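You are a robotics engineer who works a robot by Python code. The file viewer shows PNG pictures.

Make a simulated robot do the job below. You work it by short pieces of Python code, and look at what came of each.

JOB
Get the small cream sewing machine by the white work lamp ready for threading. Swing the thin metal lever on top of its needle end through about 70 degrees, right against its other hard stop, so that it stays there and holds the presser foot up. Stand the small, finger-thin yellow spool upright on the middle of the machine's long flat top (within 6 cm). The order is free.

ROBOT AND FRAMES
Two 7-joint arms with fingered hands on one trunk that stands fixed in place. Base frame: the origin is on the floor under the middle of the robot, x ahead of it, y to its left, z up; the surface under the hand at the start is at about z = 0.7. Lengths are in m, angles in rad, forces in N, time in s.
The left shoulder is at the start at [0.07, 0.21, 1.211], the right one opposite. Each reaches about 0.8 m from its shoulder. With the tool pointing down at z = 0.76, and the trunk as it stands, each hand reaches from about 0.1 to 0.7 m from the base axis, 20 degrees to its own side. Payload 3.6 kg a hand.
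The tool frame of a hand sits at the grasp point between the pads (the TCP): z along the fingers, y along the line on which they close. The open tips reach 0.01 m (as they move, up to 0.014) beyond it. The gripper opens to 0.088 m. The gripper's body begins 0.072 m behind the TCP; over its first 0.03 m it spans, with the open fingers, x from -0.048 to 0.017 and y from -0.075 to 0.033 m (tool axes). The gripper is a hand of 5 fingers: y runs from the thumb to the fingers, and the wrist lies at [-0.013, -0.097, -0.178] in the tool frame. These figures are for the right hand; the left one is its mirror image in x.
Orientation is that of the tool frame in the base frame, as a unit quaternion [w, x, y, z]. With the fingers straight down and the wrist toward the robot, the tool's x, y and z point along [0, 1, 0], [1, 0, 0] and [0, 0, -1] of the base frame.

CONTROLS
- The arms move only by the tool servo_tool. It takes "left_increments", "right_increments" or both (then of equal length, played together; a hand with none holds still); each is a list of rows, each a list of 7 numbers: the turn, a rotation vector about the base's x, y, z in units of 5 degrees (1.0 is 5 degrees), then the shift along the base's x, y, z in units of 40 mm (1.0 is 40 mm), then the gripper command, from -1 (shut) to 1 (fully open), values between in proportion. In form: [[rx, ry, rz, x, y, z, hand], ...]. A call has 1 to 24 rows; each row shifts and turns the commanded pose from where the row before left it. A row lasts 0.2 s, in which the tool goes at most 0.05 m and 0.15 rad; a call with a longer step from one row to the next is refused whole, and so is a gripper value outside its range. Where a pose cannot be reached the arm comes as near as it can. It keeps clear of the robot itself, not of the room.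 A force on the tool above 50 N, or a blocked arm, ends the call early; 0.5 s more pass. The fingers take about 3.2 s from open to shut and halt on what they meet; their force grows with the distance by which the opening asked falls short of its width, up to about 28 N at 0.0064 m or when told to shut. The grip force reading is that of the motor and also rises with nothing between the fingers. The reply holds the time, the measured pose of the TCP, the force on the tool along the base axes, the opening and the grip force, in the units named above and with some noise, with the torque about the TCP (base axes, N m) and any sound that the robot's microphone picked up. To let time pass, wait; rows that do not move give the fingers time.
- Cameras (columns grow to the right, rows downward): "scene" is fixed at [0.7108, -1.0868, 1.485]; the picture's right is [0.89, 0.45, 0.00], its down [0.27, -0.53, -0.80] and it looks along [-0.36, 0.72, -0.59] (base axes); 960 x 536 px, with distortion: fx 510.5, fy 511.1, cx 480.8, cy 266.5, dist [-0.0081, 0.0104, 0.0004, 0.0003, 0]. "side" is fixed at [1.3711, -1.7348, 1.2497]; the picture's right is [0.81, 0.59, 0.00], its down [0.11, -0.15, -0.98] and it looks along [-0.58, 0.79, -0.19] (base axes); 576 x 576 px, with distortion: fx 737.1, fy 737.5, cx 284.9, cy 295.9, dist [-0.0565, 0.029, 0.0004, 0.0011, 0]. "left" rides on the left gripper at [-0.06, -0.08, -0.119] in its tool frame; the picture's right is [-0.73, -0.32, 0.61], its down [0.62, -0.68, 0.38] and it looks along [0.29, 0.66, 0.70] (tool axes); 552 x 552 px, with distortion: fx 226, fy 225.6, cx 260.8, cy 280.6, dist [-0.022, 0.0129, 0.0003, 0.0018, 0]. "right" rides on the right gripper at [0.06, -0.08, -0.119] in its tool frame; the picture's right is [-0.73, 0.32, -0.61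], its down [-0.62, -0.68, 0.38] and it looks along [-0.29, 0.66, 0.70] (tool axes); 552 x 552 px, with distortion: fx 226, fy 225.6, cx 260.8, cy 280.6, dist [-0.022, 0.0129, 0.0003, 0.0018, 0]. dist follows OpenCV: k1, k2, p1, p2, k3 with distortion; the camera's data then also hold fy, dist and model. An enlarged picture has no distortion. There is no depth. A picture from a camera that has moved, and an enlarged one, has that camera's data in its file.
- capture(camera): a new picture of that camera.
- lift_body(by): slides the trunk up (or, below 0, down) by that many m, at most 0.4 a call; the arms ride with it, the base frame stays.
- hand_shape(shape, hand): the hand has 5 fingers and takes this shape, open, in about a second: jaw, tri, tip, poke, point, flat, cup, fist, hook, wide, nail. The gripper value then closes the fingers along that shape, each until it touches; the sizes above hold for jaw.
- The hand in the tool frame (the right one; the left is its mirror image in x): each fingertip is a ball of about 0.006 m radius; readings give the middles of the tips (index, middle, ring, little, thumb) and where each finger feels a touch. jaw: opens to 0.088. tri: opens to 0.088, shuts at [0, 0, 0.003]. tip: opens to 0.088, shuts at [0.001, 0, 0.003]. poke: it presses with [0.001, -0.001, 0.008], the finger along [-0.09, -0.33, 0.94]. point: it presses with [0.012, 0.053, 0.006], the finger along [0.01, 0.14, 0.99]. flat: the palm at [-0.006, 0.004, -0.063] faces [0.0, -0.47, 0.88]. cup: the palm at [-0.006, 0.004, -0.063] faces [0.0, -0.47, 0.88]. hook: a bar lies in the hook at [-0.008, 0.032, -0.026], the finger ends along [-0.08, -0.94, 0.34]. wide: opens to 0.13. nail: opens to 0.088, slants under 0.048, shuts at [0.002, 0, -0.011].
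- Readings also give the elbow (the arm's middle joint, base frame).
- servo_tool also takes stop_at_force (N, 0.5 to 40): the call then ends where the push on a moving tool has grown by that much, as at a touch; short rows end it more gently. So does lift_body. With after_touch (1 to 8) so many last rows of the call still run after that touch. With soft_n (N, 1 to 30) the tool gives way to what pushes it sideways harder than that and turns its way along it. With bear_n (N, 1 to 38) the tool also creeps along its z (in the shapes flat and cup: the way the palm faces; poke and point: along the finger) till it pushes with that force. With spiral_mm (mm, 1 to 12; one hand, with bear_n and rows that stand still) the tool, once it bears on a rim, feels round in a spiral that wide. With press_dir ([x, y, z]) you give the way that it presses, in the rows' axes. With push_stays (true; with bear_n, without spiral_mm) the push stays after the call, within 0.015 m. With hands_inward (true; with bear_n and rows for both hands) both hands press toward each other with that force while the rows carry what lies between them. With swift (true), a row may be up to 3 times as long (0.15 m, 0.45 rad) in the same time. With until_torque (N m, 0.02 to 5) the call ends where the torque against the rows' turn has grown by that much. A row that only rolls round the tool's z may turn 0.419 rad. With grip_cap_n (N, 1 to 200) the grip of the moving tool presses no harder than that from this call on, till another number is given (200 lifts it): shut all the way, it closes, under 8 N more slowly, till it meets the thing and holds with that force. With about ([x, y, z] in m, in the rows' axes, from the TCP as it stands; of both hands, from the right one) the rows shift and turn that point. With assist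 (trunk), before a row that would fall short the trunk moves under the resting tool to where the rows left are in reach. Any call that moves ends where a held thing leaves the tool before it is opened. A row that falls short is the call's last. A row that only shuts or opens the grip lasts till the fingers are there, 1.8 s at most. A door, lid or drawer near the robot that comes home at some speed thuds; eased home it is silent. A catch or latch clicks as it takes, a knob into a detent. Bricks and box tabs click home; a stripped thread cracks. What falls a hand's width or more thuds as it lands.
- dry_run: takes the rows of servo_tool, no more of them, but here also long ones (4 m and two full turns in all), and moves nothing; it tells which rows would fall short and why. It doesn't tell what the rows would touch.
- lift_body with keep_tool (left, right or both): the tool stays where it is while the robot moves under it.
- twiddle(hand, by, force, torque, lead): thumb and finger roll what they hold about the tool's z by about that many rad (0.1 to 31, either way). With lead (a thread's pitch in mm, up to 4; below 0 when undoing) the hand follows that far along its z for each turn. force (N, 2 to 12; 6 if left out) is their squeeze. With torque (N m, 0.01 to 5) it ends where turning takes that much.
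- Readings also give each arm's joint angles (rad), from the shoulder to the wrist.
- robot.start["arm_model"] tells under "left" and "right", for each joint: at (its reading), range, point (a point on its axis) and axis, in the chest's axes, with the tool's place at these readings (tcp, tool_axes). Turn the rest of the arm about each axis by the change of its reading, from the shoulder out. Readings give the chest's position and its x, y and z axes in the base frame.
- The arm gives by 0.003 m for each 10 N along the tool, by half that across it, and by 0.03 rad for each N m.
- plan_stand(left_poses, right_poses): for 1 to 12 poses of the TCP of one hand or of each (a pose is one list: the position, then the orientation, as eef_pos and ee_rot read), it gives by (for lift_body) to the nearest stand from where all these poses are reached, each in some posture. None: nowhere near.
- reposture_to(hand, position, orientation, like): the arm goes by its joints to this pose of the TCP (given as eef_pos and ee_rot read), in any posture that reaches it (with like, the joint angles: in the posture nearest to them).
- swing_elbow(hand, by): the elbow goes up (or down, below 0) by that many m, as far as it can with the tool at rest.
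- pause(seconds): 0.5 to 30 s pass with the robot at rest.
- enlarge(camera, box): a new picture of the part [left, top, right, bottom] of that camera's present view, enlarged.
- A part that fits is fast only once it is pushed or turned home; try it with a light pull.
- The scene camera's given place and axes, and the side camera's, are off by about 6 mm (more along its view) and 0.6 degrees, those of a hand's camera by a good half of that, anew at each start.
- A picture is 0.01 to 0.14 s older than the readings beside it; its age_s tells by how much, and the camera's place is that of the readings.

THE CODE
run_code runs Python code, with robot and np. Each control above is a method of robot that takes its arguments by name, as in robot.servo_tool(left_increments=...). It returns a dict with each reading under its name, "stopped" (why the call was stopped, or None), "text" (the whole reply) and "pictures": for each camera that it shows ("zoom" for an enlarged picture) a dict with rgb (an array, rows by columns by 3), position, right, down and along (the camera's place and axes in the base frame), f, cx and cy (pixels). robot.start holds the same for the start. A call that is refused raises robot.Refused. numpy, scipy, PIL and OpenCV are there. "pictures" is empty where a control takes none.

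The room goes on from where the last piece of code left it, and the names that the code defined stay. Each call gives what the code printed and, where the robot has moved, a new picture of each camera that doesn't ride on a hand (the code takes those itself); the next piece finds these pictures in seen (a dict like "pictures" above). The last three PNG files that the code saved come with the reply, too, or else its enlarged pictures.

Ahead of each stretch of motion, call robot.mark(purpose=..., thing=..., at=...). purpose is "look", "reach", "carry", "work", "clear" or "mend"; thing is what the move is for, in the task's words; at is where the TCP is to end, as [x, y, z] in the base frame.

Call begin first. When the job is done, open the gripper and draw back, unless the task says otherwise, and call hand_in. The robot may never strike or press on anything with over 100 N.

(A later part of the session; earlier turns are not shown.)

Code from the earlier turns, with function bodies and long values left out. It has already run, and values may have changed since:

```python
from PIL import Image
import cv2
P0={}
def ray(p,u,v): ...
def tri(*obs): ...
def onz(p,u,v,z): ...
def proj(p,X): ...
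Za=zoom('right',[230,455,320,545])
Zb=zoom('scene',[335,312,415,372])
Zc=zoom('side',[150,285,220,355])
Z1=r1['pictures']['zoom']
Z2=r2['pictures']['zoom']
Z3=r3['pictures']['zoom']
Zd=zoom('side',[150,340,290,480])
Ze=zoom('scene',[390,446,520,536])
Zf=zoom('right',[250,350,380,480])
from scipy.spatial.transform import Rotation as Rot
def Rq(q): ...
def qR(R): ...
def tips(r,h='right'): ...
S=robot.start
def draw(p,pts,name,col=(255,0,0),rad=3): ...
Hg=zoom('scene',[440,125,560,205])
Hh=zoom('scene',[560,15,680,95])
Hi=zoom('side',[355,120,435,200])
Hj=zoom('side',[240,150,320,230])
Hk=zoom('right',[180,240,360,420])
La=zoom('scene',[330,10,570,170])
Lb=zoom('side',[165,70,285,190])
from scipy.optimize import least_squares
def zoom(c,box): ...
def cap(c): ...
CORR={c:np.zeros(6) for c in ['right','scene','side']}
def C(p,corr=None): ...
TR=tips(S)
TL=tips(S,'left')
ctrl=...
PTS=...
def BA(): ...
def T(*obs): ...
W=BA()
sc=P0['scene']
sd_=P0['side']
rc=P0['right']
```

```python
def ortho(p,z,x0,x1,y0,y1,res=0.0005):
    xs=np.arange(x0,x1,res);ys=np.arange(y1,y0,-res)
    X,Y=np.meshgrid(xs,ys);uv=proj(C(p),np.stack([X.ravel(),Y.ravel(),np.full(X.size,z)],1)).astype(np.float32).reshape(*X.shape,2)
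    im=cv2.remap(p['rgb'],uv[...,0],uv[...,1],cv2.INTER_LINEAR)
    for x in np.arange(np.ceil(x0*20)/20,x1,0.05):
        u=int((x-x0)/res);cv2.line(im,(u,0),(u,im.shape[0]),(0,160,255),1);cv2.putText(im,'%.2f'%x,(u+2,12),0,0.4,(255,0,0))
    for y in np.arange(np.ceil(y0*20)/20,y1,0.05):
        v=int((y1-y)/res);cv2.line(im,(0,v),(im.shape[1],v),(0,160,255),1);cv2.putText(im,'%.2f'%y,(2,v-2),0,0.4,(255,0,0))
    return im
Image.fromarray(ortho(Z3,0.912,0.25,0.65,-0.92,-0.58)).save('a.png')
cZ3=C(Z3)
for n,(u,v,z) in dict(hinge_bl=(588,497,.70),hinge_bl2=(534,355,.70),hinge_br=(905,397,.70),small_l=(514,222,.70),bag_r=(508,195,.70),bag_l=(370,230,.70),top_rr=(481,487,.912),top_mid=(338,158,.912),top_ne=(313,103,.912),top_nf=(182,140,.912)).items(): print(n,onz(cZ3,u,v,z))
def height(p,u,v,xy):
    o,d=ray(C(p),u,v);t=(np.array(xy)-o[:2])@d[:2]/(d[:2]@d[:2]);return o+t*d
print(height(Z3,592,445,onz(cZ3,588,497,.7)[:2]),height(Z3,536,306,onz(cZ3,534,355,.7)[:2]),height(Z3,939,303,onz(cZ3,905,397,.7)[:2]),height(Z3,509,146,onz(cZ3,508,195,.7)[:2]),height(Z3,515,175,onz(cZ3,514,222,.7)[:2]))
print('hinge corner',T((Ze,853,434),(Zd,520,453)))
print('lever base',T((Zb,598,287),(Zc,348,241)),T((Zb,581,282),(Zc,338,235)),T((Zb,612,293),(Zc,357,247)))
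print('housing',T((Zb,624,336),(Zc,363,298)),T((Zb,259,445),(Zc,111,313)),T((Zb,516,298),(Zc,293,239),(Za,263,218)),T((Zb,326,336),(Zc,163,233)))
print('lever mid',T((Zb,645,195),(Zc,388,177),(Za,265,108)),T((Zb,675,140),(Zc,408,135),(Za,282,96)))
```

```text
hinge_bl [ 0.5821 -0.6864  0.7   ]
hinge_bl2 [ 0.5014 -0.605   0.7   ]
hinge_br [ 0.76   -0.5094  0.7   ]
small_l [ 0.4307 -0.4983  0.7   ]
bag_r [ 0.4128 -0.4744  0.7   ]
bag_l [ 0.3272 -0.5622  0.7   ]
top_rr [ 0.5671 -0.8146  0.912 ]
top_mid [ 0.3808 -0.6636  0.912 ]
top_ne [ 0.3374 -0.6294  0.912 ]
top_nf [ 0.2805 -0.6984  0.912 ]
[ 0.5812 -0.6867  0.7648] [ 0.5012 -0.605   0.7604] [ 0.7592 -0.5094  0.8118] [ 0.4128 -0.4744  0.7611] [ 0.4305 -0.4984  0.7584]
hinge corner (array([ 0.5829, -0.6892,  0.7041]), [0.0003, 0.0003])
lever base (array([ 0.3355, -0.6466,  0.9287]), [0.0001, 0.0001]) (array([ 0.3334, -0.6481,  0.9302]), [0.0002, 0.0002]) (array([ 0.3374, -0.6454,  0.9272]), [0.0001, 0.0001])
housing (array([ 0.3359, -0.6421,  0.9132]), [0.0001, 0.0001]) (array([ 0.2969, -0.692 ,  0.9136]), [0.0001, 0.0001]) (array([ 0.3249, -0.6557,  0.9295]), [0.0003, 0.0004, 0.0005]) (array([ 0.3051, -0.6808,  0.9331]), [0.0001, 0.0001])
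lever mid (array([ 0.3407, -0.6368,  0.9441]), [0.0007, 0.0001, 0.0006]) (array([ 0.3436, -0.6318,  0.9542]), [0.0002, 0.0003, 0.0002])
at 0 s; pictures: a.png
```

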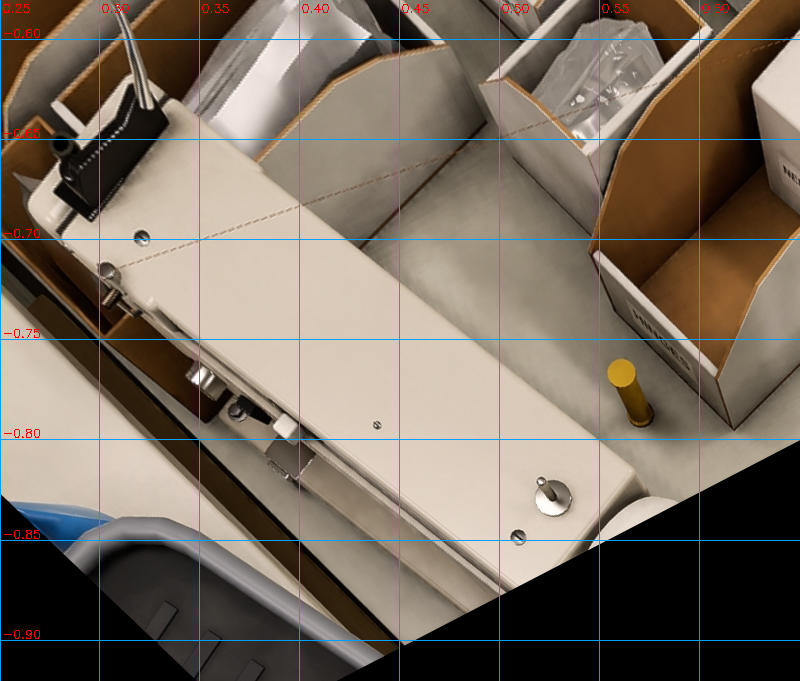

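```python
AM=S['arm_model']['right']
def fk(q,chest,cax=np.eye(3)):
    R=np.eye(3);t=np.zeros(3);P=[];AX=[];F=[]
    for i in range(7):
        p=np.array(AM['point'][i]);a=np.array(AM['axis'][i]);a=a/np.linalg.norm(a)
        P.append(R@p+t);AX.append(R@a)
        Ri=Rot.from_rotvec(a*(q[i]-AM['at'][i])).as_matrix()
        t=R@(p-Ri@p)+t;R=R@Ri;F.append((R,t))
    tcp=R@np.array(AM['tcp'])+t;Rt=R@np.array(AM['tool_axes']).T
    return np.array(P)@cax+chest,np.array(AX)@cax,tcp@cax+chest,cax.T@Rt
P,AX,tcp,Rt=fk(S['right_joint angles'],np.array(S['chest position']),np.array(S['chest axes']))
print(P,tcp,Rt)
A1=zoom('side',[100,50,330,280]);A2=zoom('side',[310,65,440,195]);A3=zoom('scene',[200,0,560,200])
def circ(p,pts,rads,name=None):
    im=p['rgb'].copy();q=C(p)
    for X,r in zip(pts,rads):
        u,v=proj(q,X)[0];d=(X-q['position'])@q['along']
        if d>0 and abs(u)<5e3 and abs(v)<5e3: cv2.circle(im,(int(round(u)),int(round(v))),max(1,int(r/d*p['f'])),(255,0,0),1)
    if name: Image.fromarray(im).save(name)
    return im
circ(A1,P,[.05]*7,'a.png');circ(A3,P,[.05]*7,'b.png')
PL=np.array(S['arm_model']['left']['point'])+S['chest position'];circ(A2,PL,[.05]*7,'c.png')
print('spray',T((sc,228,92),(sd_,103,205)))
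print('bin',T((sc,290,443),(sd_,122,321)))
print(robot.dry_run(right_increments=[[0,0,0,-2,-4,-2,0]])['text'])
```

```text
[[ 0.0698 -0.1419  1.2109]
 [ 0.0698 -0.2098  1.2109]
 [ 0.0433 -0.2847  1.2573]
 [ 0.0092 -0.4689  1.3664]
 [ 0.1061 -0.476   1.3564]
 [ 0.2944 -0.4385  1.3081]
 [ 0.3275 -0.4387  1.2642]] [ 0.3916 -0.4265  1.1304] [[-0.0011  1.      0.0018]
 [ 1.      0.0011 -0.0035]
 [-0.0035  0.0018 -1.    ]]
spray (array([-0.352 , -0.2882,  1.1107]), [0.0015, 0.0015])
bin (array([ 0.3509, -0.8554,  0.9556]), [0.0045, 0.0045])
every row is in reach
right fingertips at the last pose, as now bent (base frame): [[0.362, -0.582, 1.048], [0.363, -0.596, 1.047], [0.363, -0.61, 1.05], [0.361, -0.623, 1.066], [0.263, -0.587, 1.048]]
at 0 s; pictures: scene, side, a.png, b.png, c.png
```

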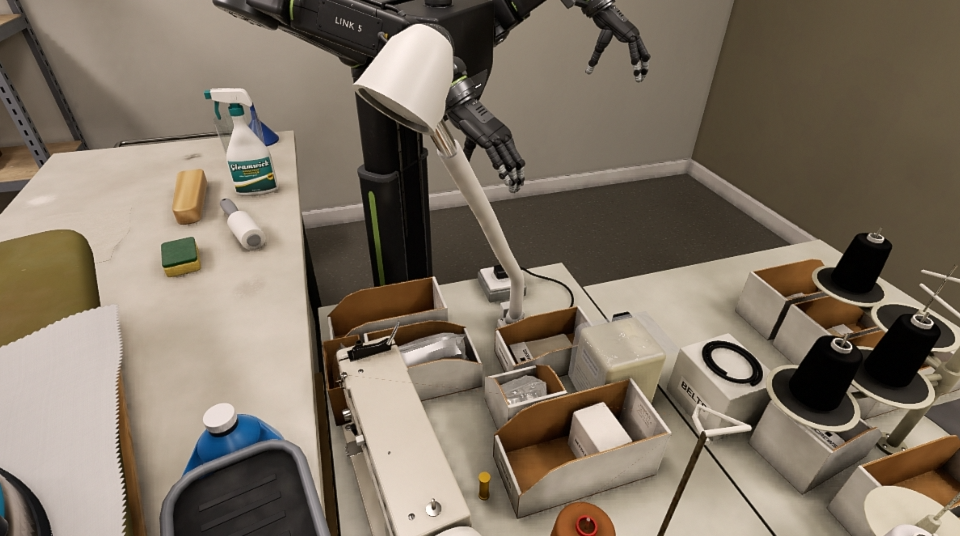

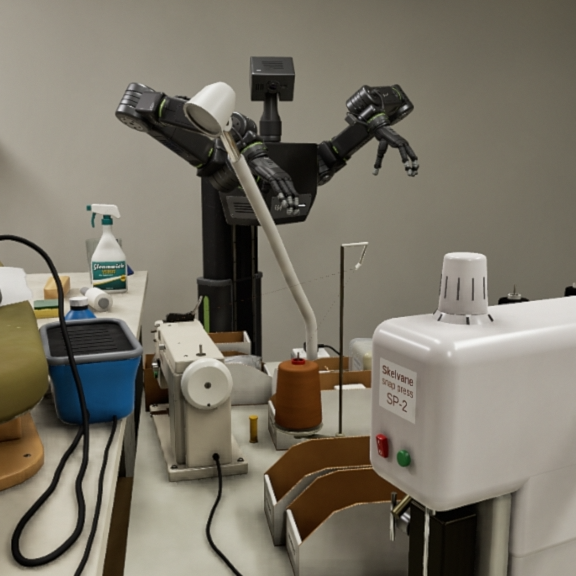

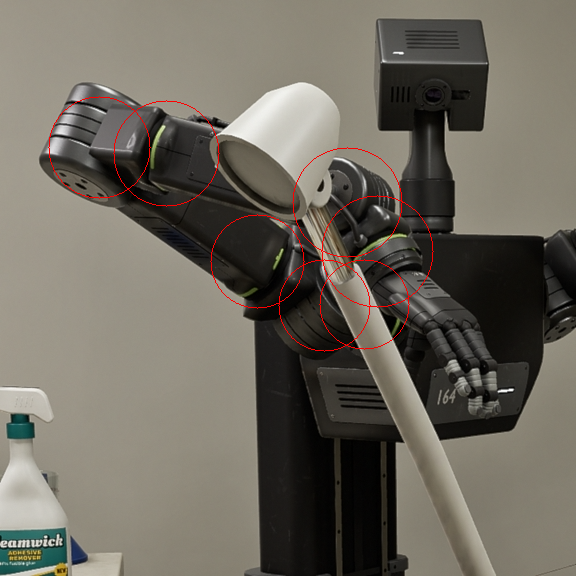

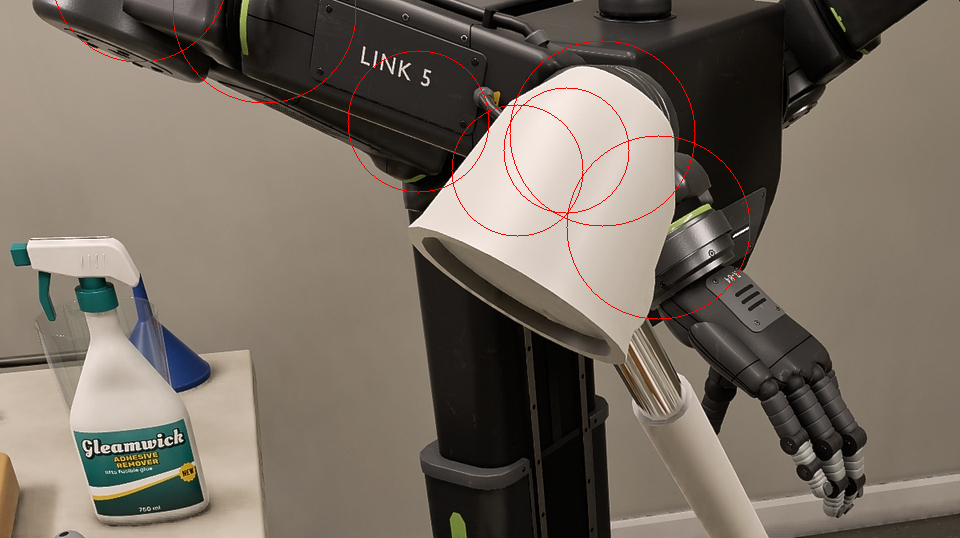

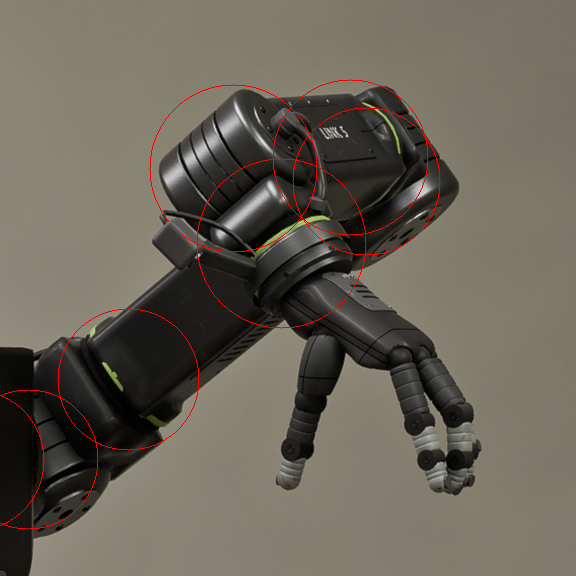

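```python
ang=np.radians(-38.5);a_=np.array([np.cos(ang),np.sin(ang),0]);b_=np.array([-np.sin(ang),np.cos(ang),0]);z_=np.array([0,0,1.])
PV=np.array([0.3355,-0.6466,0.0])
def M(a,b,z): return PV+a*a_+b*b_+z*z_
def toM(X): X=np.asarray(X)-PV;return np.stack([X@a_,X@b_,X@z_],-1)
R0=np.array([[0,1,0],[1,0,0],[0,0,-1.]]).T
def Rt_(yaw,roll=0,pitch=0):
    # roll>0: hand leans to the little-finger side; pitch>0: fingers point forward
    return Rot.from_euler('z',yaw,degrees=True).as_matrix()@Rot.from_euler('y',-pitch,degrees=True).as_matrix()@Rot.from_euler('x',roll,degrees=True).as_matrix()@R0
LO=np.array(AM['range'])[:,0];HI=np.array(AM['range'])[:,1]
def ik(p,R,q0,chest):
    def f(q):
        _,_,t,Rr=fk(q,chest)
        return np.concatenate([(t-p)*100,Rot.from_matrix(Rr@R.T).as_rotvec()*30,(q-q0)*0.3])
    s=least_squares(f,np.clip(q0,LO+1e-3,HI-1e-3),bounds=(LO,HI));return s.x,np.linalg.norm(s.fun[:6])/100
def seg(A,B,r,n,name): return [(np.array(A)+(np.array(B)-np.array(A))*t,r,name) for t in np.linspace(0,1,n)]
def hand_sph(w,spool=None):
    h=w/2+.006;L=[]
    L+=[(np.array([.064,-.088,-.128]),.024,'cam')]+seg([.05,-.085,-.125],[0,-.06,-.125],.014,3,'cam')
    L+=[(np.array([-.012,-.055,-.122]),.04,'flange')]
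    for x in(-.027,.0): L+=seg([x,-.035,-.098],[x,.012,-.078],.021,3,'palm')
    for x,zt in((.005,.003),(-.009,.003),(-.023,0),(-.036,-.013)):
        L+=seg([x*1.1,.025,-.066],[x,.035+h*.25,-.03],.009,3,'fing')+seg([x,.035+h*.25,-.03],[x,h,zt],.007,4,'fing')
    L+=seg([.005,-.025,-.075],[0,-.02-h*.45,-.035],.013,3,'thumb')+seg([0,-.02-h*.45,-.035],[0,-h,.003],.007,4,'thumb')
    if spool is not None: L+=seg([0,0,0],[0,0,spool-.008],.009,4,'spool')
    return L
def dcap(X,A,B,r):
    A=np.array(A);B=np.array(B);t=np.clip((X-A)@(B-A)/((B-A)@(B-A)),0,1);return np.linalg.norm(X-A-t[:,None]*(B-A),axis=1)-r
def dbox(X,o,u,lu,lv,z0,z1):
    u=np.array([u[0],u[1],0.]);u/=np.linalg.norm(u);v=np.cross(z_,u);Y=X-np.array([o[0],o[1],0])
    c=np.stack([Y@u-(lu[0]+lu[1])/2,Y@v-(lv[0]+lv[1])/2,Y[:,2]-(z0+z1)/2],1);h=np.array([lu[1]-lu[0],lv[1]-lv[0],z1-z0])/2
    q=np.abs(c)-h;return np.linalg.norm(np.maximum(q,0),axis=1)+np.minimum(q.max(1),0)
LEV=[M(0,0,.929),W['tip']]
OB={'tube':lambda X:dcap(X,[.411,-.322,.864],[.426,-.635,1.29],.017),
'lampfoot':lambda X:dcap(X,[.411,-.322,.864],[.403,-.31,.72],.02),
'head':lambda X:dcap(X,[.418,-.685,1.323],[.426,-.645,1.368],.058),
'thread':lambda X:dcap(X,W['knob'],[.757,-.692,1.068],.001),
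'machine':lambda X:dbox(X,PV,a_,(-.028,.287),(-.073,.015),.70,.912),
'wheel':lambda X:dbox(X,PV,a_,(.28,.33),(-.075,.015),.82,.925),
'bed':lambda X:dbox(X,PV,a_,(-.03,.32),(-.09,.05),.70,.725),
'housing':lambda X:dbox(X,PV,a_,(-.03,0),(-.06,.005),.9,.934),
'lever':lambda X:dcap(X,LEV[0],LEV[1],.003),
'pin':lambda X:dcap(X,W['pin'],W['pin']-[0,0,.02],.004),
'hinges':lambda X:dbox(X,[.582,-.688],[.707,.707],(0,.25),(0,.116),.70,.766),
'hinges2':lambda X:dbox(X,[.582,-.688],[.707,.707],(0.03,.25),(0,.116),.70,.813),
'smallbox':lambda X:dbox(X,[.431,-.498],[.707,.707],(0,.12),(-.1,0),.70,.79),
'bagbox':lambda X:dbox(X,[.413,-.474],[.707,.707],(-.22,0),(0,.11),.70,.81),
'cone':lambda X:dcap(X,[.688,-.767,.75],[.688,-.767,.9],.05),
'stand':lambda X:dcap(X,[.763,-.753,.7],[.763,-.753,1.11],.006),
'bin':lambda X:dbox(X,[.35,-.84],[.707,-.707],(-.03,.35),(-.2,0),.85,.97)}
def clear(p,R,w,q,chest,spool=None,skip=()):
    P,_,_,_=fk(q,chest)
    L=[(p+R@c,r,n) for c,r,n in hand_sph(w,spool)]+[(P[5],.052,'wrist'),(P[6],.04,'wrist7')]+seg(P[4],P[5],.047,6,'fore')+seg(P[3],P[4],.06,2,'elbow')+seg(P[2],P[3],.055,5,'upper')
    X=np.array([l[0] for l in L]);r=np.array([l[1] for l in L]);out=[]
    for k,f in OB.items():
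        if k in skip: continue
        d=f(X)-r;i=d.argmin();out.append((round(float(d[i]),3),k,L[i][2]))
    return sorted(out),P[3]
from scipy.interpolate import PchipInterpolator, CubicSpline
def path(way,n,ease=True):
    # way rows: x,y,z,yaw,roll,pitch,width
    way=np.array(way,float);d=np.linalg.norm(np.diff(way[:,:3],axis=0),axis=1)+0.001*np.linalg.norm(np.diff(way[:,3:6],axis=0),axis=1)
    s=np.concatenate([[0],np.cumsum(d)]);s/=s[-1];t=np.arange(1,n+1)/n
    if ease: t=0.35*t+0.65*(3*t**2-2*t**3)
    return PchipInterpolator(s,way)(t)
def check(pp,q,chest,spool=None,every=1,skip=()):
    q=np.array(q)
    for i,x in enumerate(pp):
        R=Rt_(*x[3:6]);q,e=ik(x[:3],R,q,np.array(chest));c,el=clear(x[:3],R,x[6],q,np.array(chest),spool,skip)
        if i%every==0 or i==len(pp)-1: print(np.round(x[:3],3),np.round(x[3:6]),'err%.3f'%e,'q4 %.2f q6 %.2f'%(q[3],q[5]),np.round(el,2),c[:3])
    return q
def rows(pp,p0,R0_):
    out=[];p=np.array(p0);R=R0_
    for x in pp:
        Rn=Rt_(*x[3:6]);out.append(list(np.degrees(Rot.from_matrix(Rn@R.T).as_rotvec())/5)+list((x[:3]-p)/.04)+[float(np.clip(x[6]/.044-1,-1,1))]);p=x[:3];R=Rn
    return [[float(v) for v in r] for r in out]
print(toM(W['tip']),toM([[0.3407,-0.6368,0.9441],[0.3436,-0.6318,0.9542],[0.3359,-0.6421,0.9132],[0.2969,-0.692,0.9136]]),toM(W['spooltop']),toM(W['ring']))
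ch=np.array(S['chest position'])
w1=[[.3935,-.429,1.1294,0,0,0,.088],[.325,-.465,1.115,0,0,0,.075],[.305,-.54,1.06,5,0,0,.06],[.335,-.60,1.0,12,0,0,.05],[.335,-.61,.96,15,0,0,.05]]
q=check(path(w1,14),S['right_joint angles'],ch)
print()
for dz in(-.12,-.18):
  for yaw in(-40,-50):
    print(dz,yaw)
    w2=[[.31,-.65,1.0,15,0,0,.05],[.40,-.63,.99,-20,0,0,.05],[.47,-.64,.87,yaw,0,0,.05],[.5195,-.678,.78,yaw,0,0,.05],[.5195,-.678,.742,yaw,0,0,.05]]
    q2=check(path(w2,10),q,ch+[0,0,dz])
```

```text
r0.000 q4 2.03 q6 -0.70 [-0.06 -0.47  1.32] [(0.046, 'tube', 'fing'), (0.124, 'lever', 'fing'), (0.151, 'head', 'wrist')]
[ 0.306 -0.548  1.053] [6. 0. 0.] err0.000 q4 1.93 q6 -0.72 [-0.06 -0.48  1.3 ] [(0.057, 'tube', 'fing'), (0.097, 'lever', 'fing'), (0.128, 'housing', 'fing')]
[ 0.316 -0.569  1.037] [8. 0. 0.] err0.000 q4 1.82 q6 -0.74 [-0.04 -0.49  1.28] [(0.067, 'tube', 'fing'), (0.072, 'lever', 'fing'), (0.108, 'housing', 'fing')]
[ 0.329 -0.587  1.02 ] [10.  0.  0.] err0.000 q4 1.70 q6 -0.77 [-0.02 -0.5   1.27] [(0.052, 'lever', 'fing'), (0.071, 'tube', 'palm'), (0.084, 'housing', 'thumb')]
[ 0.335 -0.599  1.003] [12.  0.  0.] err0.000 q4 1.61 q6 -0.78 [-0.01 -0.5   1.26] [(0.037, 'lever', 'fing'), (0.063, 'housing', 'thumb'), (0.08, 'tube', 'palm')]
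[ 0.335 -0.605  0.986] [13.  0.  0.] err0.000 q4 1.56 q6 -0.78 [-0.   -0.51  1.25] [(0.024, 'lever', 'fing'), (0.045, 'housing', 'thumb'), (0.066, 'machine', 'thumb')]
[ 0.335 -0.608  0.971] [14.  0.  0.] err0.000 q4 1.53 q6 -0.77 [ 0.   -0.51  1.24] [(0.016, 'lever', 'fing'), (0.029, 'housing', 'thumb'), (0.051, 'machine', 'thumb')]
[ 0.335 -0.61   0.96 ] [15.  0.  0.] err0.000 q4 1.50 q6 -0.76 [ 0.01 -0.51  1.24] [(0.016, 'lever', 'fing'), (0.019, 'housing', 'thumb'), (0.04, 'machine', 'thumb')]

-0.12 -40
[ 0.329 -0.644  1.   ] [7. 0. 0.] err0.000 q4 1.40 q6 -1.12 [-0.01 -0.5   1.15] [(0.025, 'lever', 'fing'), (0.056, 'housing', 'thumb'), (0.071, 'thread', 'fing')]
[ 0.356 -0.637  0.998] [-4.  0.  0.] err0.000 q4 1.49 q6 -0.99 [ 0.   -0.5   1.16] [(0.026, 'lever', 'thumb'), (0.054, 'housing', 'thumb'), (0.064, 'thread', 'fing')]
[ 0.388 -0.631  0.993] [-16.   0.   0.] err0.000 q4 1.54 q6 -0.93 [ 0.02 -0.51  1.16] [(0.018, 'lever', 'thumb'), (0.055, 'housing', 'thumb'), (0.055, 'thread', 'fing')]
[ 0.416 -0.63   0.978] [-26.   0.   0.] err0.000 q4 1.54 q6 -0.95 [ 0.04 -0.51  1.15] [(0.021, 'tube', 'cam'), (0.036, 'lever', 'thumb'), (0.039, 'thread', 'fing')]
[ 0.441 -0.633  0.934] [-35.   0.   0.] err0.000 q4 1.52 q6 -0.95 [ 0.07 -0.52  1.12] [(0.012, 'thread', 'fing'), (0.012, 'tube', 'cam'), (0.037, 'machine', 'fing')]
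[ 0.464 -0.639  0.881] [-40.   0.   0.] err0.000 q4 1.43 q6 -0.94 [ 0.1  -0.52  1.09] [(0.021, 'thread', 'palm'), (0.026, 'machine', 'fing'), (0.036, 'tube', 'wrist')]
[ 0.493 -0.654  0.838] [-40.   0.   0.] err0.000 q4 1.22 q6 -0.91 [ 0.13 -0.51  1.05] [(0.02, 'lever', 'fore'), (0.028, 'machine', 'fing'), (0.038, 'thread', 'palm')]
[ 0.516 -0.674  0.799] [-40.   0.   0.] err0.000 q4 0.92 q6 -0.85 [ 0.18 -0.49  1.02] [(-0.007, 'lever', 'fore'), (0.026, 'machine', 'flange'), (0.027, 'housing', 'fore')]
[ 0.52  -0.678  0.766] [-40.   0.   0.] err0.000 q4 0.79 q6 -0.77 [ 0.19 -0.48  1.  ] [(-0.008, 'lever', 'fore'), (0.012, 'housing', 'fore'), (0.018, 'machine', 'fore')]
[ 0.52  -0.678  0.742] [-40.   0.   0.] err0.000 q4 0.71 q6 -0.72 [ 0.2  -0.47  0.99] [(0.002, 'lever', 'fore'), (0.009, 'housing', 'fore'), (0.009, 'machine', 'fore')]
-0.12 -50
[ 0.329 -0.644  1.   ] [8. 0. 0.] err0.000 q4 1.39 q6 -1.13 [-0.   -0.5   1.15] [(0.025, 'lever', 'fing'), (0.056, 'housing', 'thumb'), (0.071, 'thread', 'fing')]
[ 0.358 -0.636  0.997] [-3.  0.  0.] err0.000 q4 1.48 q6 -1.00 [ 0.   -0.5   1.16] [(0.025, 'lever', 'thumb'), (0.053, 'housing', 'thumb'), (0.064, 'thread', 'fing')]
[ 0.39  -0.631  0.992] [-16.   0.   0.] err0.000 q4 1.54 q6 -0.93 [ 0.02 -0.51  1.16] [(0.019, 'lever', 'thumb'), (0.055, 'thread', 'fing'), (0.056, 'housing', 'thumb')]
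[ 0.417 -0.631  0.977] [-28.   0.   0.] err0.000 q4 1.55 q6 -0.97 [ 0.05 -0.51  1.15] [(0.015, 'tube', 'cam'), (0.037, 'lever', 'thumb'), (0.038, 'thread', 'fing')]
[ 0.441 -0.633  0.935] [-42.   0.   0.] err0.000 q4 1.54 q6 -1.03 [ 0.07 -0.52  1.12] [(0.007, 'tube', 'cam'), (0.011, 'thread', 'fing'), (0.036, 'machine', 'fing')]
[ 0.463 -0.638  0.883] [-50.   0.   0.] err0.000 q4 1.45 q6 -1.06 [ 0.1  -0.52  1.08] [(0.018, 'machine', 'fing'), (0.021, 'thread', 'fing'), (0.021, 'tube', 'wrist')]
[ 0.491 -0.652  0.84 ] [-50.   0.   0.] err0.000 q4 1.25 q6 -1.01 [ 0.14 -0.51  1.05] [(0.024, 'machine', 'fing'), (0.031, 'lever', 'fore'), (0.039, 'thread', 'palm')]
[ 0.515 -0.674  0.801] [-50.   0.   0.] err0.000 q4 0.96 q6 -0.93 [ 0.18 -0.49  1.02] [(0.005, 'lever', 'fore'), (0.023, 'machine', 'fing'), (0.034, 'housing', 'fore')]
[ 0.52  -0.678  0.766] [-50.   0.   0.] err0.000 q4 0.83 q6 -0.85 [ 0.19 -0.48  1.  ] [(0.005, 'lever', 'fore'), (0.022, 'housing', 'fore'), (0.022, 'machine', 'fing')]
[ 0.52  -0.678  0.742] [-50.   0.   0.] err0.000 q4 0.75 q6 -0.79 [ 0.2  -0.47  0.99] [(0.013, 'bed', 'fing'), (0.014, 'lever', 'fore'), (0.019, 'machine', 'fore')]
-0.18 -40
[ 0.329 -0.644  1.   ] [7. 0. 0.] err0.000 q4 1.31 q6 -1.24 [ 0.   -0.5   1.12] [(0.025, 'lever', 'fing'), (0.056, 'housing', 'thumb'), (0.071, 'thread', 'fing')]
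[ 0.356 -0.637  0.998] [-4.  0.  0.] err0.000 q4 1.41 q6 -1.09 [ 0.01 -0.49  1.13] [(0.026, 'lever', 'thumb'), (0.054, 'housing', 'thumb'), (0.064, 'thread', 'fing')]
[ 0.388 -0.631  0.993] [-16.   0.   0.] err0.000 q4 1.47 q6 -0.96 [ 0.03 -0.49  1.15] [(0.018, 'lever', 'thumb'), (0.055, 'housing', 'thumb'), (0.055, 'thread', 'fing')]
[ 0.416 -0.63   0.978] [-26.   0.   0.] err0.000 q4 1.48 q6 -0.88 [ 0.05 -0.49  1.16] [(0.021, 'tube', 'cam'), (0.036, 'lever', 'thumb'), (0.039, 'thread', 'fing')]
[ 0.441 -0.633  0.934] [-35.   0.   0.] err0.000 q4 1.48 q6 -0.77 [ 0.08 -0.49  1.16] [(0.012, 'thread', 'fing'), (0.012, 'tube', 'cam'), (0.037, 'machine', 'fing')]
[ 0.464 -0.639  0.881] [-40.   0.   0.] err0.000 q4 1.43 q6 -0.67 [ 0.12 -0.49  1.14] [(0.021, 'thread', 'palm'), (0.026, 'machine', 'fing'), (0.036, 'tube', 'wrist')]
[ 0.493 -0.654  0.838] [-40.   0.   0.] err0.000 q4 1.25 q6 -0.56 [ 0.16 -0.49  1.12] [(0.028, 'machine', 'fing'), (0.031, 'lever', 'wrist'), (0.038, 'thread', 'palm')]
[ 0.516 -0.674  0.799] [-40.   0.   0.] err0.000 q4 1.00 q6 -0.50 [ 0.2  -0.48  1.09] [(0.015, 'lever', 'fore'), (0.026, 'machine', 'flange'), (0.034, 'thread', 'wrist7')]
[ 0.52  -0.678  0.766] [-40.   0.   0.] err0.000 q4 0.92 q6 -0.44 [ 0.22 -0.48  1.07] [(0.0, 'lever', 'fore'), (0.02, 'machine', 'wrist'), (0.022, 'hinges', 'fing')]
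[ 0.52  -0.678  0.742] [-40.   0.   0.] err0.007 q4 0.95 q6 -0.28 [ 0.24 -0.46  1.08] [(0.007, 'lever', 'fore'), (0.014, 'machine', 'wrist'), (0.016, 'bed', 'fing')]
-0.18 -50
[ 0.329 -0.644  1.   ] [8. 0. 0.] err0.000 q4 1.31 q6 -1.24 [ 0.01 -0.5   1.12] [(0.025, 'lever', 'fing'), (0.056, 'housing', 'thumb'), (0.071, 'thread', 'fing')]
[ 0.358 -0.636  0.997] [-3.  0.  0.] err0.000 q4 1.40 q6 -1.10 [ 0.01 -0.5   1.13] [(0.025, 'lever', 'thumb'), (0.053, 'housing', 'thumb'), (0.064, 'thread', 'fing')]
[ 0.39  -0.631  0.992] [-16.   0.   0.] err0.000 q4 1.46 q6 -0.97 [ 0.03 -0.49  1.15] [(0.019, 'lever', 'thumb'), (0.055, 'thread', 'fing'), (0.056, 'housing', 'thumb')]
[ 0.417 -0.631  0.977] [-28.   0.   0.] err0.000 q4 1.49 q6 -0.87 [ 0.05 -0.49  1.16] [(0.015, 'tube', 'cam'), (0.037, 'lever', 'thumb'), (0.038, 'thread', 'fing')]
[ 0.441 -0.633  0.935] [-42.   0.   0.] err0.000 q4 1.51 q6 -0.77 [ 0.09 -0.48  1.17] [(0.007, 'tube', 'cam'), (0.011, 'thread', 'fing'), (0.036, 'machine', 'fing')]
[ 0.463 -0.638  0.883] [-50.   0.   0.] err0.000 q4 1.46 q6 -0.70 [ 0.13 -0.48  1.16] [(0.018, 'machine', 'fing'), (0.021, 'thread', 'fing'), (0.021, 'tube', 'wrist')]
[ 0.491 -0.652  0.84 ] [-50.   0.   0.] err0.000 q4 1.28 q6 -0.60 [ 0.17 -0.48  1.14] [(0.024, 'machine', 'fing'), (0.039, 'thread', 'palm'), (0.042, 'tube', 'fore')]
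[ 0.515 -0.674  0.801] [-50.   0.   0.] err0.000 q4 1.04 q6 -0.53 [ 0.21 -0.47  1.1 ] [(0.023, 'machine', 'fing'), (0.029, 'lever', 'fore'), (0.04, 'hinges', 'thumb')]
[ 0.52  -0.678  0.766] [-50.   0.   0.] err0.000 q4 0.95 q6 -0.47 [ 0.23 -0.47  1.08] [(0.017, 'lever', 'fore'), (0.022, 'machine', 'fing'), (0.027, 'hinges', 'thumb')]
[ 0.52  -0.678  0.742] [-50.   0.   0.] err0.006 q4 0.97 q6 -0.32 [ 0.25 -0.46  1.08] [(0.013, 'bed', 'fing'), (0.022, 'lever', 'fore'), (0.022, 'machine', 'fing')]
at 0 s; pictures: none, as the robot has not moved
```

```python
print(toM(W['tip']),toM([[0.3407,-0.6368,0.9441],[0.3436,-0.6318,0.9542],[0.3359,-0.6421,0.9132],[0.2969,-0.692,0.9136]]),toM(W['spooltop']),toM(W['ring']))
print('bed',toM(onz(C(rc),188,440,.724)),toM(W['bolt']),toM(onz(C(Zd),402,503,.724)))
q=check(path(w1,14)[:7],S['right_joint angles'],ch)
for dz in(-.12,-.16):
  for yaw,roll,pitch in[(-50,0,0),(-58,0,0),(-65,0,0),(-50,-8,0),(-65,10,0)]:
    print(dz,end=' ');check(np.array([[.5195,-.678,.744,yaw,roll,pitch,.04]]),q2,ch+[0,0,dz])
print(robot.plan_stand(right_poses=[[.5195,-.678,.744]+qR(Rt_(-55)),[.425,-.757,.955]+qR(Rt_(-40)),[.335,-.61,.96]+qR(Rt_(15))])['text'])
```

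```text
[-0.0041  0.021   0.9653] [[-0.002   0.0109  0.9441]
 [-0.0029  0.0166  0.9542]
 [-0.0025  0.0038  0.9132]
 [-0.0019 -0.0596  0.9136]] [0.1636 0.0898 0.7546] [-0.0237 -0.0398  0.9275]
bed [-0.0272  0.0452  0.724 ] [0.2952 0.0355 0.7285] [0.305  0.0462 0.724 ]
[ 0.381 -0.433  1.129] [0. 0. 0.] err0.000 q4 2.16 q6 -0.69 [-0.   -0.47  1.37] [(0.023, 'tube', 'fing'), (0.143, 'head', 'wrist'), (0.242, 'lever', 'fing')]
[ 0.363 -0.439  1.127] [0. 0. 0.] err0.000 q4 2.19 q6 -0.68 [-0.02 -0.46  1.37] [(0.017, 'tube', 'fing'), (0.149, 'head', 'wrist'), (0.23, 'lever', 'fing')]
[ 0.343 -0.449  1.123] [0. 0. 0.] err0.000 q4 2.21 q6 -0.67 [-0.04 -0.46  1.36] [(0.019, 'tube', 'fing'), (0.156, 'head', 'wrist'), (0.216, 'lever', 'fing')]
[ 0.327 -0.462  1.116] [0. 0. 0.] err0.000 q4 2.21 q6 -0.67 [-0.05 -0.45  1.36] [(0.027, 'tube', 'fing'), (0.16, 'head', 'wrist'), (0.199, 'lever', 'fing')]
[ 0.318 -0.479  1.107] [0. 0. 0.] err0.000 q4 2.18 q6 -0.67 [-0.06 -0.45  1.35] [(0.031, 'tube', 'fing'), (0.159, 'head', 'wrist'), (0.18, 'lever', 'fing')]
[ 0.311 -0.502  1.091] [2. 0. 0.] err0.000 q4 2.11 q6 -0.68 [-0.07 -0.46  1.33] [(0.038, 'tube', 'fing'), (0.153, 'lever', 'fing'), (0.156, 'head', 'wrist')]
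[ 0.306 -0.526  1.072] [4. 0. 0.] err0.000 q4 2.03 q6 -0.70 [-0.06 -0.47  1.32] [(0.046, 'tube', 'fing'), (0.124, 'lever', 'fing'), (0.151, 'head', 'wrist')]
-0.12 [ 0.52  -0.678  0.744] [-50.   0.   0.] err0.040 q4 1.11 q6 -0.22 [ 0.24 -0.46  1.14] [(0.016, 'bed', 'fing'), (0.021, 'lever', 'fore'), (0.022, 'machine', 'fing')]
-0.12 [ 0.52  -0.678  0.744] [-58.   0.   0.] err0.042 q4 1.12 q6 -0.31 [ 0.24 -0.46  1.14] [(0.014, 'bed', 'fing'), (0.018, 'machine', 'fing'), (0.02, 'hinges', 'thumb')]
-0.12 [ 0.52  -0.678  0.744] [-65.   0.   0.] err0.044 q4 1.13 q6 -0.38 [ 0.25 -0.46  1.14] [(0.014, 'bed', 'fing'), (0.015, 'machine', 'fing'), (0.016, 'hinges', 'thumb')]
-0.12 [ 0.52  -0.678  0.744] [-50.  -8.   0.] err0.044 q4 1.13 q6 -0.33 [ 0.25 -0.46  1.14] [(0.018, 'bed', 'fing'), (0.019, 'hinges', 'thumb'), (0.027, 'hinges2', 'cam')]
-0.12 [ 0.52  -0.678  0.744] [-65.  10.   0.] err0.037 q4 1.13 q6 -0.24 [ 0.24 -0.47  1.13] [(0.01, 'bed', 'fing'), (0.01, 'machine', 'fing'), (0.018, 'lever', 'fore')]
-0.16 [ 0.52  -0.678  0.744] [-50.   0.   0.] err0.016 q4 1.02 q6 -0.27 [ 0.25 -0.46  1.1 ] [(0.016, 'bed', 'fing'), (0.022, 'machine', 'fing'), (0.023, 'lever', 'fore')]
-0.16 [ 0.52  -0.678  0.744] [-58.   0.   0.] err0.018 q4 1.03 q6 -0.35 [ 0.25 -0.45  1.1 ] [(0.014, 'bed', 'fing'), (0.018, 'machine', 'fing'), (0.02, 'hinges', 'thumb')]
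-0.16 [ 0.52  -0.678  0.744] [-65.   0.   0.] err0.020 q4 1.04 q6 -0.42 [ 0.26 -0.45  1.1 ] [(0.014, 'bed', 'fing'), (0.015, 'machine', 'fing'), (0.016, 'hinges', 'thumb')]
-0.16 [ 0.52  -0.678  0.744] [-50.  -8.   0.] err0.020 q4 1.04 q6 -0.37 [ 0.26 -0.45  1.1 ] [(0.018, 'bed', 'fing'), (0.019, 'hinges', 'thumb'), (0.023, 'tube', 'elbow')]
-0.16 [ 0.52  -0.678  0.744] [-65.  10.   0.] err0.012 q4 1.04 q6 -0.27 [ 0.24 -0.46  1.1 ] [(0.01, 'bed', 'fing'), (0.01, 'machine', 'fing'), (0.02, 'lever', 'fore')]
by: None
at 0 s; pictures: scene, side
```

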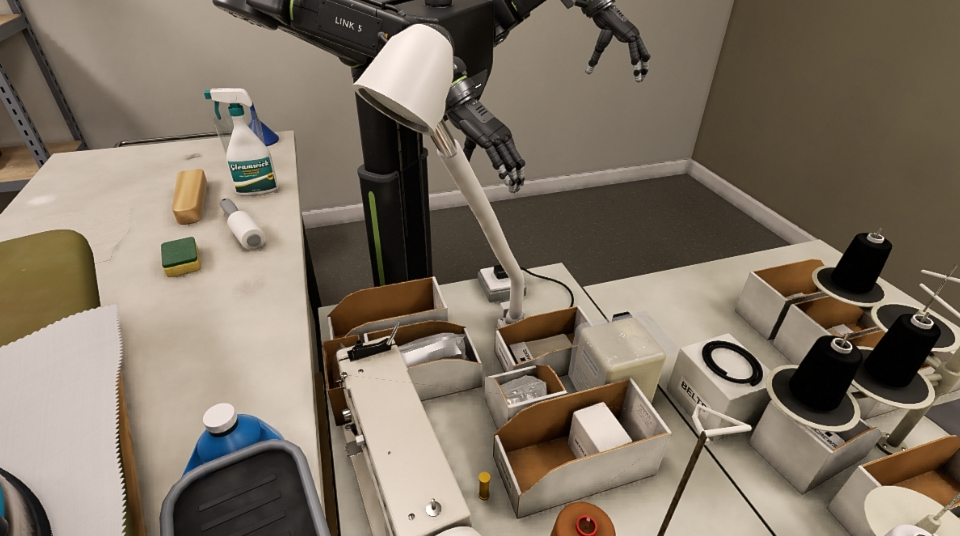

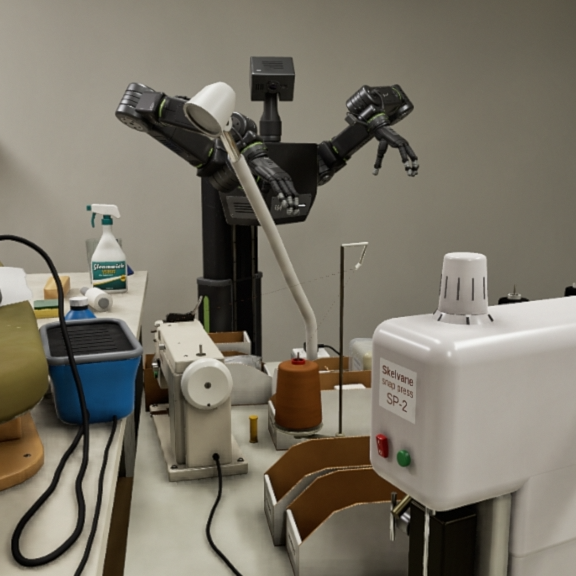

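```python
for nm,ps in dict(spool=[[.5195,-.678,.744]+qR(Rt_(-55))],spoolp=[[.5195,-.678,.744]+qR(Rt_(-55,0,10))],place=[[.425,-.757,.955]+qR(Rt_(-40))],place2=[[.41,-.745,.955]+qR(Rt_(-50))],lever=[[.335,-.61,.96]+qR(Rt_(15))],both=[[.5195,-.678,.744]+qR(Rt_(-55)),[.425,-.757,.955]+qR(Rt_(-40))]).items():
    print(nm,robot.plan_stand(right_poses=ps)['text'])
def ik2(p,R,q0,chest,ez=None):
    def f(q):
        P,_,t,Rr=fk(q,chest)
        return np.concatenate([(t-p)*100,Rot.from_matrix(Rr@R.T).as_rotvec()*30,(q-q0)*0.02,[(P[3][2]-ez)*5]])
    s=least_squares(f,np.clip(q0,LO+1e-3,HI-1e-3),bounds=(LO,HI));return s.x,np.linalg.norm(s.fun[:6])/100
rng=np.random.default_rng(0)
for dz in(-.05,-.1,-.15,-.2,-.25):
  c_=ch+[0,0,dz];p=np.array([.5195,-.678,.744]);R=Rt_(-52)
  sols=[]
  for k in range(14):
    qq,e=ik2(p,R,rng.uniform(LO,HI),c_,1.2)
    if e<.002 and not any(np.abs(qq-s).max()<.3 for s in sols): sols.append(qq);c,el=clear(p,R,.04,qq,c_);print(dz,np.round(qq,2),np.round(el,2),c[:3])
```

```text
spool by: -0.3
spoolp by: -0.3
place by: 0.0
place2 by: -0.1
lever by: 0.0
both by: None
-0.05 [ 1.19  0.64  2.57  0.33 -2.14 -0.41 -0.11] [ 0.28 -0.41  1.05] [(-0.006, 'tube', 'elbow'), (0.015, 'bed', 'fing'), (0.021, 'machine', 'fing')]
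-0.1 [1.49 0.6  2.57 0.69 1.07 0.35 2.74] [ 0.31 -0.4   1.07] [(-0.028, 'tube', 'elbow'), (0.015, 'bed', 'fing'), (0.021, 'machine', 'fing')]
-0.1 [ 1.49  0.98 -2.57  0.69  1.95 -0.38  0.77] [ 0.25 -0.46  1.07] [(0.015, 'bed', 'fing'), (0.021, 'machine', 'fing'), (0.023, 'hinges', 'thumb')]
-0.1 [ 1.49  0.98 -2.57  0.69 -1.19  0.37 -2.37] [ 0.25 -0.46  1.07] [(0.015, 'bed', 'fing'), (0.021, 'machine', 'fing'), (0.023, 'hinges', 'thumb')]
-0.15 [ 1.71  1.08 -2.57  0.85  1.7  -0.48  0.88] [ 0.23 -0.47  1.06] [(0.015, 'bed', 'fing'), (0.016, 'lever', 'fore'), (0.021, 'machine', 'fing')]
-0.15 [ 1.71  0.61  2.57  0.85 -2.22 -0.32 -0.42] [ 0.31 -0.4   1.07] [(-0.029, 'tube', 'elbow'), (0.015, 'bed', 'fing'), (0.021, 'machine', 'fing')]
-0.15 [1.71 0.61 2.57 0.86 0.93 0.32 2.72] [ 0.31 -0.4   1.07] [(-0.029, 'tube', 'elbow'), (0.015, 'bed', 'fing'), (0.021, 'machine', 'fing')]
-0.15 [ 1.71  1.08 -2.57  0.85 -1.44  0.48 -2.26] [ 0.23 -0.47  1.06] [(0.015, 'bed', 'fing'), (0.016, 'lever', 'fore'), (0.021, 'machine', 'fing')]
-0.2 [ 1.9   1.14 -2.57  0.95  1.59 -0.61  0.88] [ 0.21 -0.48  1.03] [(0.011, 'lever', 'fore'), (0.015, 'bed', 'fing'), (0.021, 'machine', 'fing')]
-0.2 [1.9  0.61 2.57 0.95 0.66 0.32 2.85] [ 0.31 -0.4   1.07] [(-0.021, 'tube', 'elbow'), (0.015, 'bed', 'fing'), (0.021, 'machine', 'fing')]
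-0.2 [-1.14  2.37 -0.28  0.95  2.86 -0.29  0.33] [ 0.28 -0.43  1.07] [(0.01, 'tube', 'elbow'), (0.015, 'bed', 'fing'), (0.021, 'machine', 'fing')]
-0.2 [ 1.9   0.61  2.57  0.95 -2.48 -0.32 -0.29] [ 0.31 -0.4   1.07] [(-0.021, 'tube', 'elbow'), (0.015, 'bed', 'fing'), (0.021, 'machine', 'fing')]
-0.2 [ 1.9   1.14 -2.57  0.95 -1.55  0.61 -2.26] [ 0.21 -0.48  1.03] [(0.011, 'lever', 'fore'), (0.015, 'bed', 'fing'), (0.021, 'machine', 'fing')]
-0.25 [ 2.07  1.18 -2.57  1.    1.54 -0.74  0.83] [ 0.2  -0.49  1.  ] [(0.008, 'lever', 'fore'), (0.015, 'bed', 'fing'), (0.02, 'housing', 'fore')]
-0.25 [ 2.07  0.62  2.57  1.   -2.77 -0.36 -0.11] [ 0.29 -0.4   1.06] [(-0.008, 'tube', 'elbow'), (0.015, 'bed', 'fing'), (0.021, 'machine', 'fing')]
-0.25 [-0.99  2.4  -0.37  1.    2.86 -0.35  0.31] [ 0.27 -0.43  1.06] [(0.015, 'bed', 'fing'), (0.016, 'tube', 'elbow'), (0.021, 'machine', 'fing')]
-0.25 [2.06 0.61 2.55 1.   0.42 0.36 3.  ] [ 0.29 -0.4   1.05] [(-0.01, 'tube', 'elbow'), (0.015, 'bed', 'fing'), (0.021, 'machine', 'fing')]
-0.25 [-1.06  2.5  -0.54  1.   -2.86 -0.35 -0.05] [ 0.29 -0.41  1.06] [(-0.005, 'tube', 'elbow'), (0.015, 'bed', 'fing'), (0.021, 'machine', 'fing')]
at 0 s; pictures: scene, side
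```

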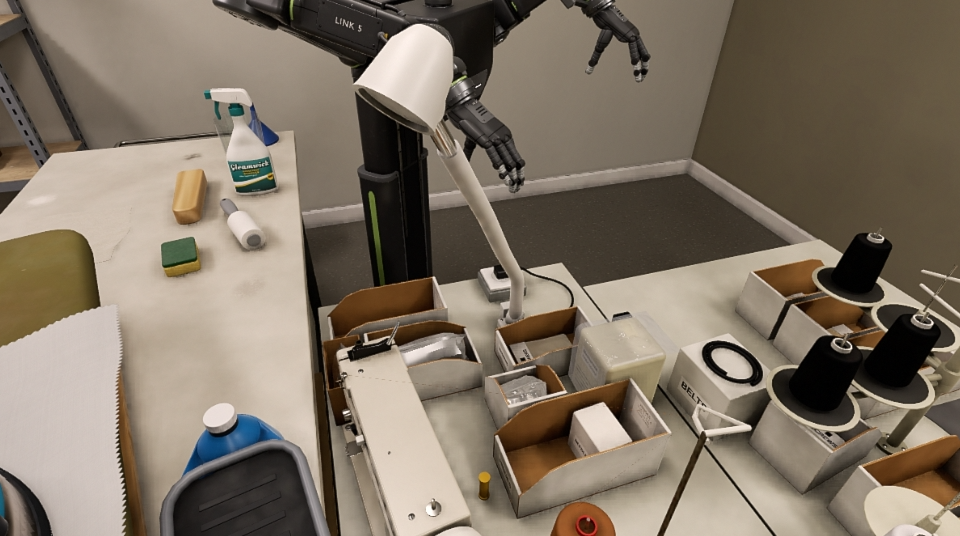

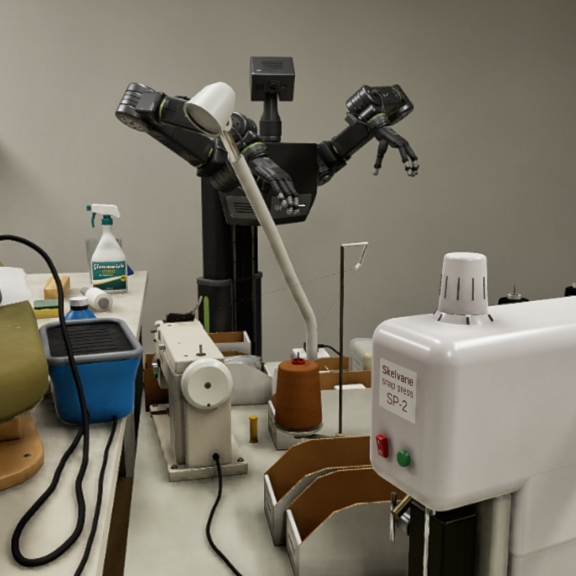

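```python
a_=np.array([np.cos(ang),np.sin(ang),0])
# middle fingertip goes 1.2 cm behind the lever's tip
yawL=15;wL=.05
Rl=Rt_(yawL);midtip=np.array([-.009,wL/2+.006,.003])
pre=M(-.001,.040,.958)-Rl@midtip;print(pre)
w1=[[.3935,-.429,1.1294,0,0,0,.088],[.325,-.455,1.129,0,0,0,.075],[.305,-.53,1.12,6,0,0,.06],[pre[0],pre[1],pre[2]+.13,yawL,0,0,wL]]
pp=path(w1,12)
q=check(pp,S['right_joint angles'],ch);print(q)
for d in(.04,.08,.13): check([pp[-1]-[0,0,d,0,0,0,0]],q,ch-[0,0,d])
rw=rows(pp,S['right_eef_pos'],Rq(S['right_ee_rot']))
d=robot.dry_run(right_increments=rw);print({k:v for k,v in d.items() if k!='pictures'})
```

```text
[ 0.3273 -0.614   0.961 ]
[ 0.38  -0.431  1.129] [0. 0. 0.] err0.000 q4 2.17 q6 -0.69 [-0.   -0.47  1.37] [(0.025, 'tube', 'fing'), (0.145, 'head', 'wrist'), (0.243, 'lever', 'fing')]
[ 0.361 -0.435  1.129] [0. 0. 0.] err0.000 q4 2.21 q6 -0.68 [-0.02 -0.46  1.37] [(0.022, 'tube', 'fing'), (0.152, 'head', 'wrist'), (0.234, 'lever', 'fing')]
[ 0.34  -0.443  1.129] [0. 0. 0.] err0.000 q4 2.23 q6 -0.69 [-0.04 -0.45  1.36] [(0.027, 'tube', 'fing'), (0.16, 'head', 'wrist'), (0.224, 'lever', 'fing')]
[ 0.325 -0.455  1.129] [0. 0. 0.] err0.000 q4 2.22 q6 -0.70 [-0.06 -0.45  1.36] [(0.035, 'tube', 'fing'), (0.163, 'head', 'wrist'), (0.213, 'lever', 'fing')]
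[ 0.315 -0.475  1.128] [1. 0. 0.] err0.000 q4 2.17 q6 -0.74 [-0.07 -0.45  1.35] [(0.038, 'tube', 'fing'), (0.156, 'head', 'palm'), (0.199, 'lever', 'fing')]
[ 0.308 -0.503  1.124] [3. 0. 0.] err0.000 q4 2.08 q6 -0.81 [-0.07 -0.46  1.33] [(0.041, 'tube', 'fing'), (0.141, 'head', 'palm'), (0.18, 'lever', 'fing')]
[ 0.305 -0.53   1.12 ] [6. 0. 0.] err0.000 q4 1.97 q6 -0.87 [-0.07 -0.46  1.32] [(0.045, 'tube', 'fing'), (0.126, 'head', 'palm'), (0.164, 'lever', 'fing')]
[ 0.306 -0.553  1.115] [8. 0. 0.] err0.000 q4 1.86 q6 -0.92 [-0.06 -0.47  1.3 ] [(0.047, 'tube', 'fing'), (0.115, 'head', 'palm'), (0.15, 'lever', 'fing')]
[ 0.311 -0.574  1.108] [10.  0.  0.] err0.000 q4 1.75 q6 -0.97 [-0.05 -0.48  1.29] [(0.05, 'tube', 'fing'), (0.107, 'head', 'palm'), (0.137, 'lever', 'fing')]
[ 0.316 -0.592  1.101] [12.  0.  0.] err0.000 q4 1.65 q6 -1.01 [-0.04 -0.49  1.28] [(0.054, 'tube', 'fing'), (0.097, 'head', 'wrist'), (0.127, 'lever', 'fing')]
[ 0.323 -0.605  1.095] [14.  0.  0.] err0.000 q4 1.57 q6 -1.05 [-0.02 -0.5   1.28] [(0.059, 'tube', 'fing'), (0.088, 'head', 'wrist'), (0.119, 'lever', 'fing')]
[ 0.327 -0.614  1.091] [15.  0.  0.] err0.000 q4 1.51 q6 -1.07 [-0.01 -0.5   1.27] [(0.061, 'tube', 'palm'), (0.082, 'head', 'wrist'), (0.114, 'lever', 'fing')]
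[ 1.0651  1.9941 -1.1478  1.5096  2.2358 -1.0692 -0.8327]
[ 0.327 -0.614  1.051] [15.  0.  0.] err0.000 q4 1.51 q6 -1.07 [-0.01 -0.5   1.23] [(0.074, 'tube', 'palm'), (0.075, 'lever', 'fing'), (0.097, 'head', 'wrist')]
[ 0.327 -0.614  1.011] [15.  0.  0.] err0.000 q4 1.51 q6 -1.07 [-0.01 -0.5   1.19] [(0.037, 'lever', 'fing'), (0.069, 'housing', 'thumb'), (0.091, 'machine', 'thumb')]
[ 0.327 -0.614  0.961] [15.  0.  0.] err0.000 q4 1.51 q6 -1.07 [-0.01 -0.5   1.14] [(0.008, 'lever', 'fing'), (0.021, 'housing', 'thumb'), (0.042, 'machine', 'thumb')]
{'stopped': None, 'text': 'every row is in reach\nright fingertips at the last pose, as now bent (base frame): [[0.373, -0.595, 1.089], [0.377, -0.608, 1.088], [0.381, -0.621, 1.091], [0.382, -0.634, 1.107], [0.278, -0.625, 1.09]]', 'every row is in reach': '', 'right fingertips at the last pose, as now bent (base frame)': [[0.373, -0.595, 1.089], [0.377, -0.608, 1.088], [0.381, -0.621, 1.091], [0.382, -0.634, 1.107], [0.278, -0.625, 1.09]]}
at 0 s; pictures: scene, side
```

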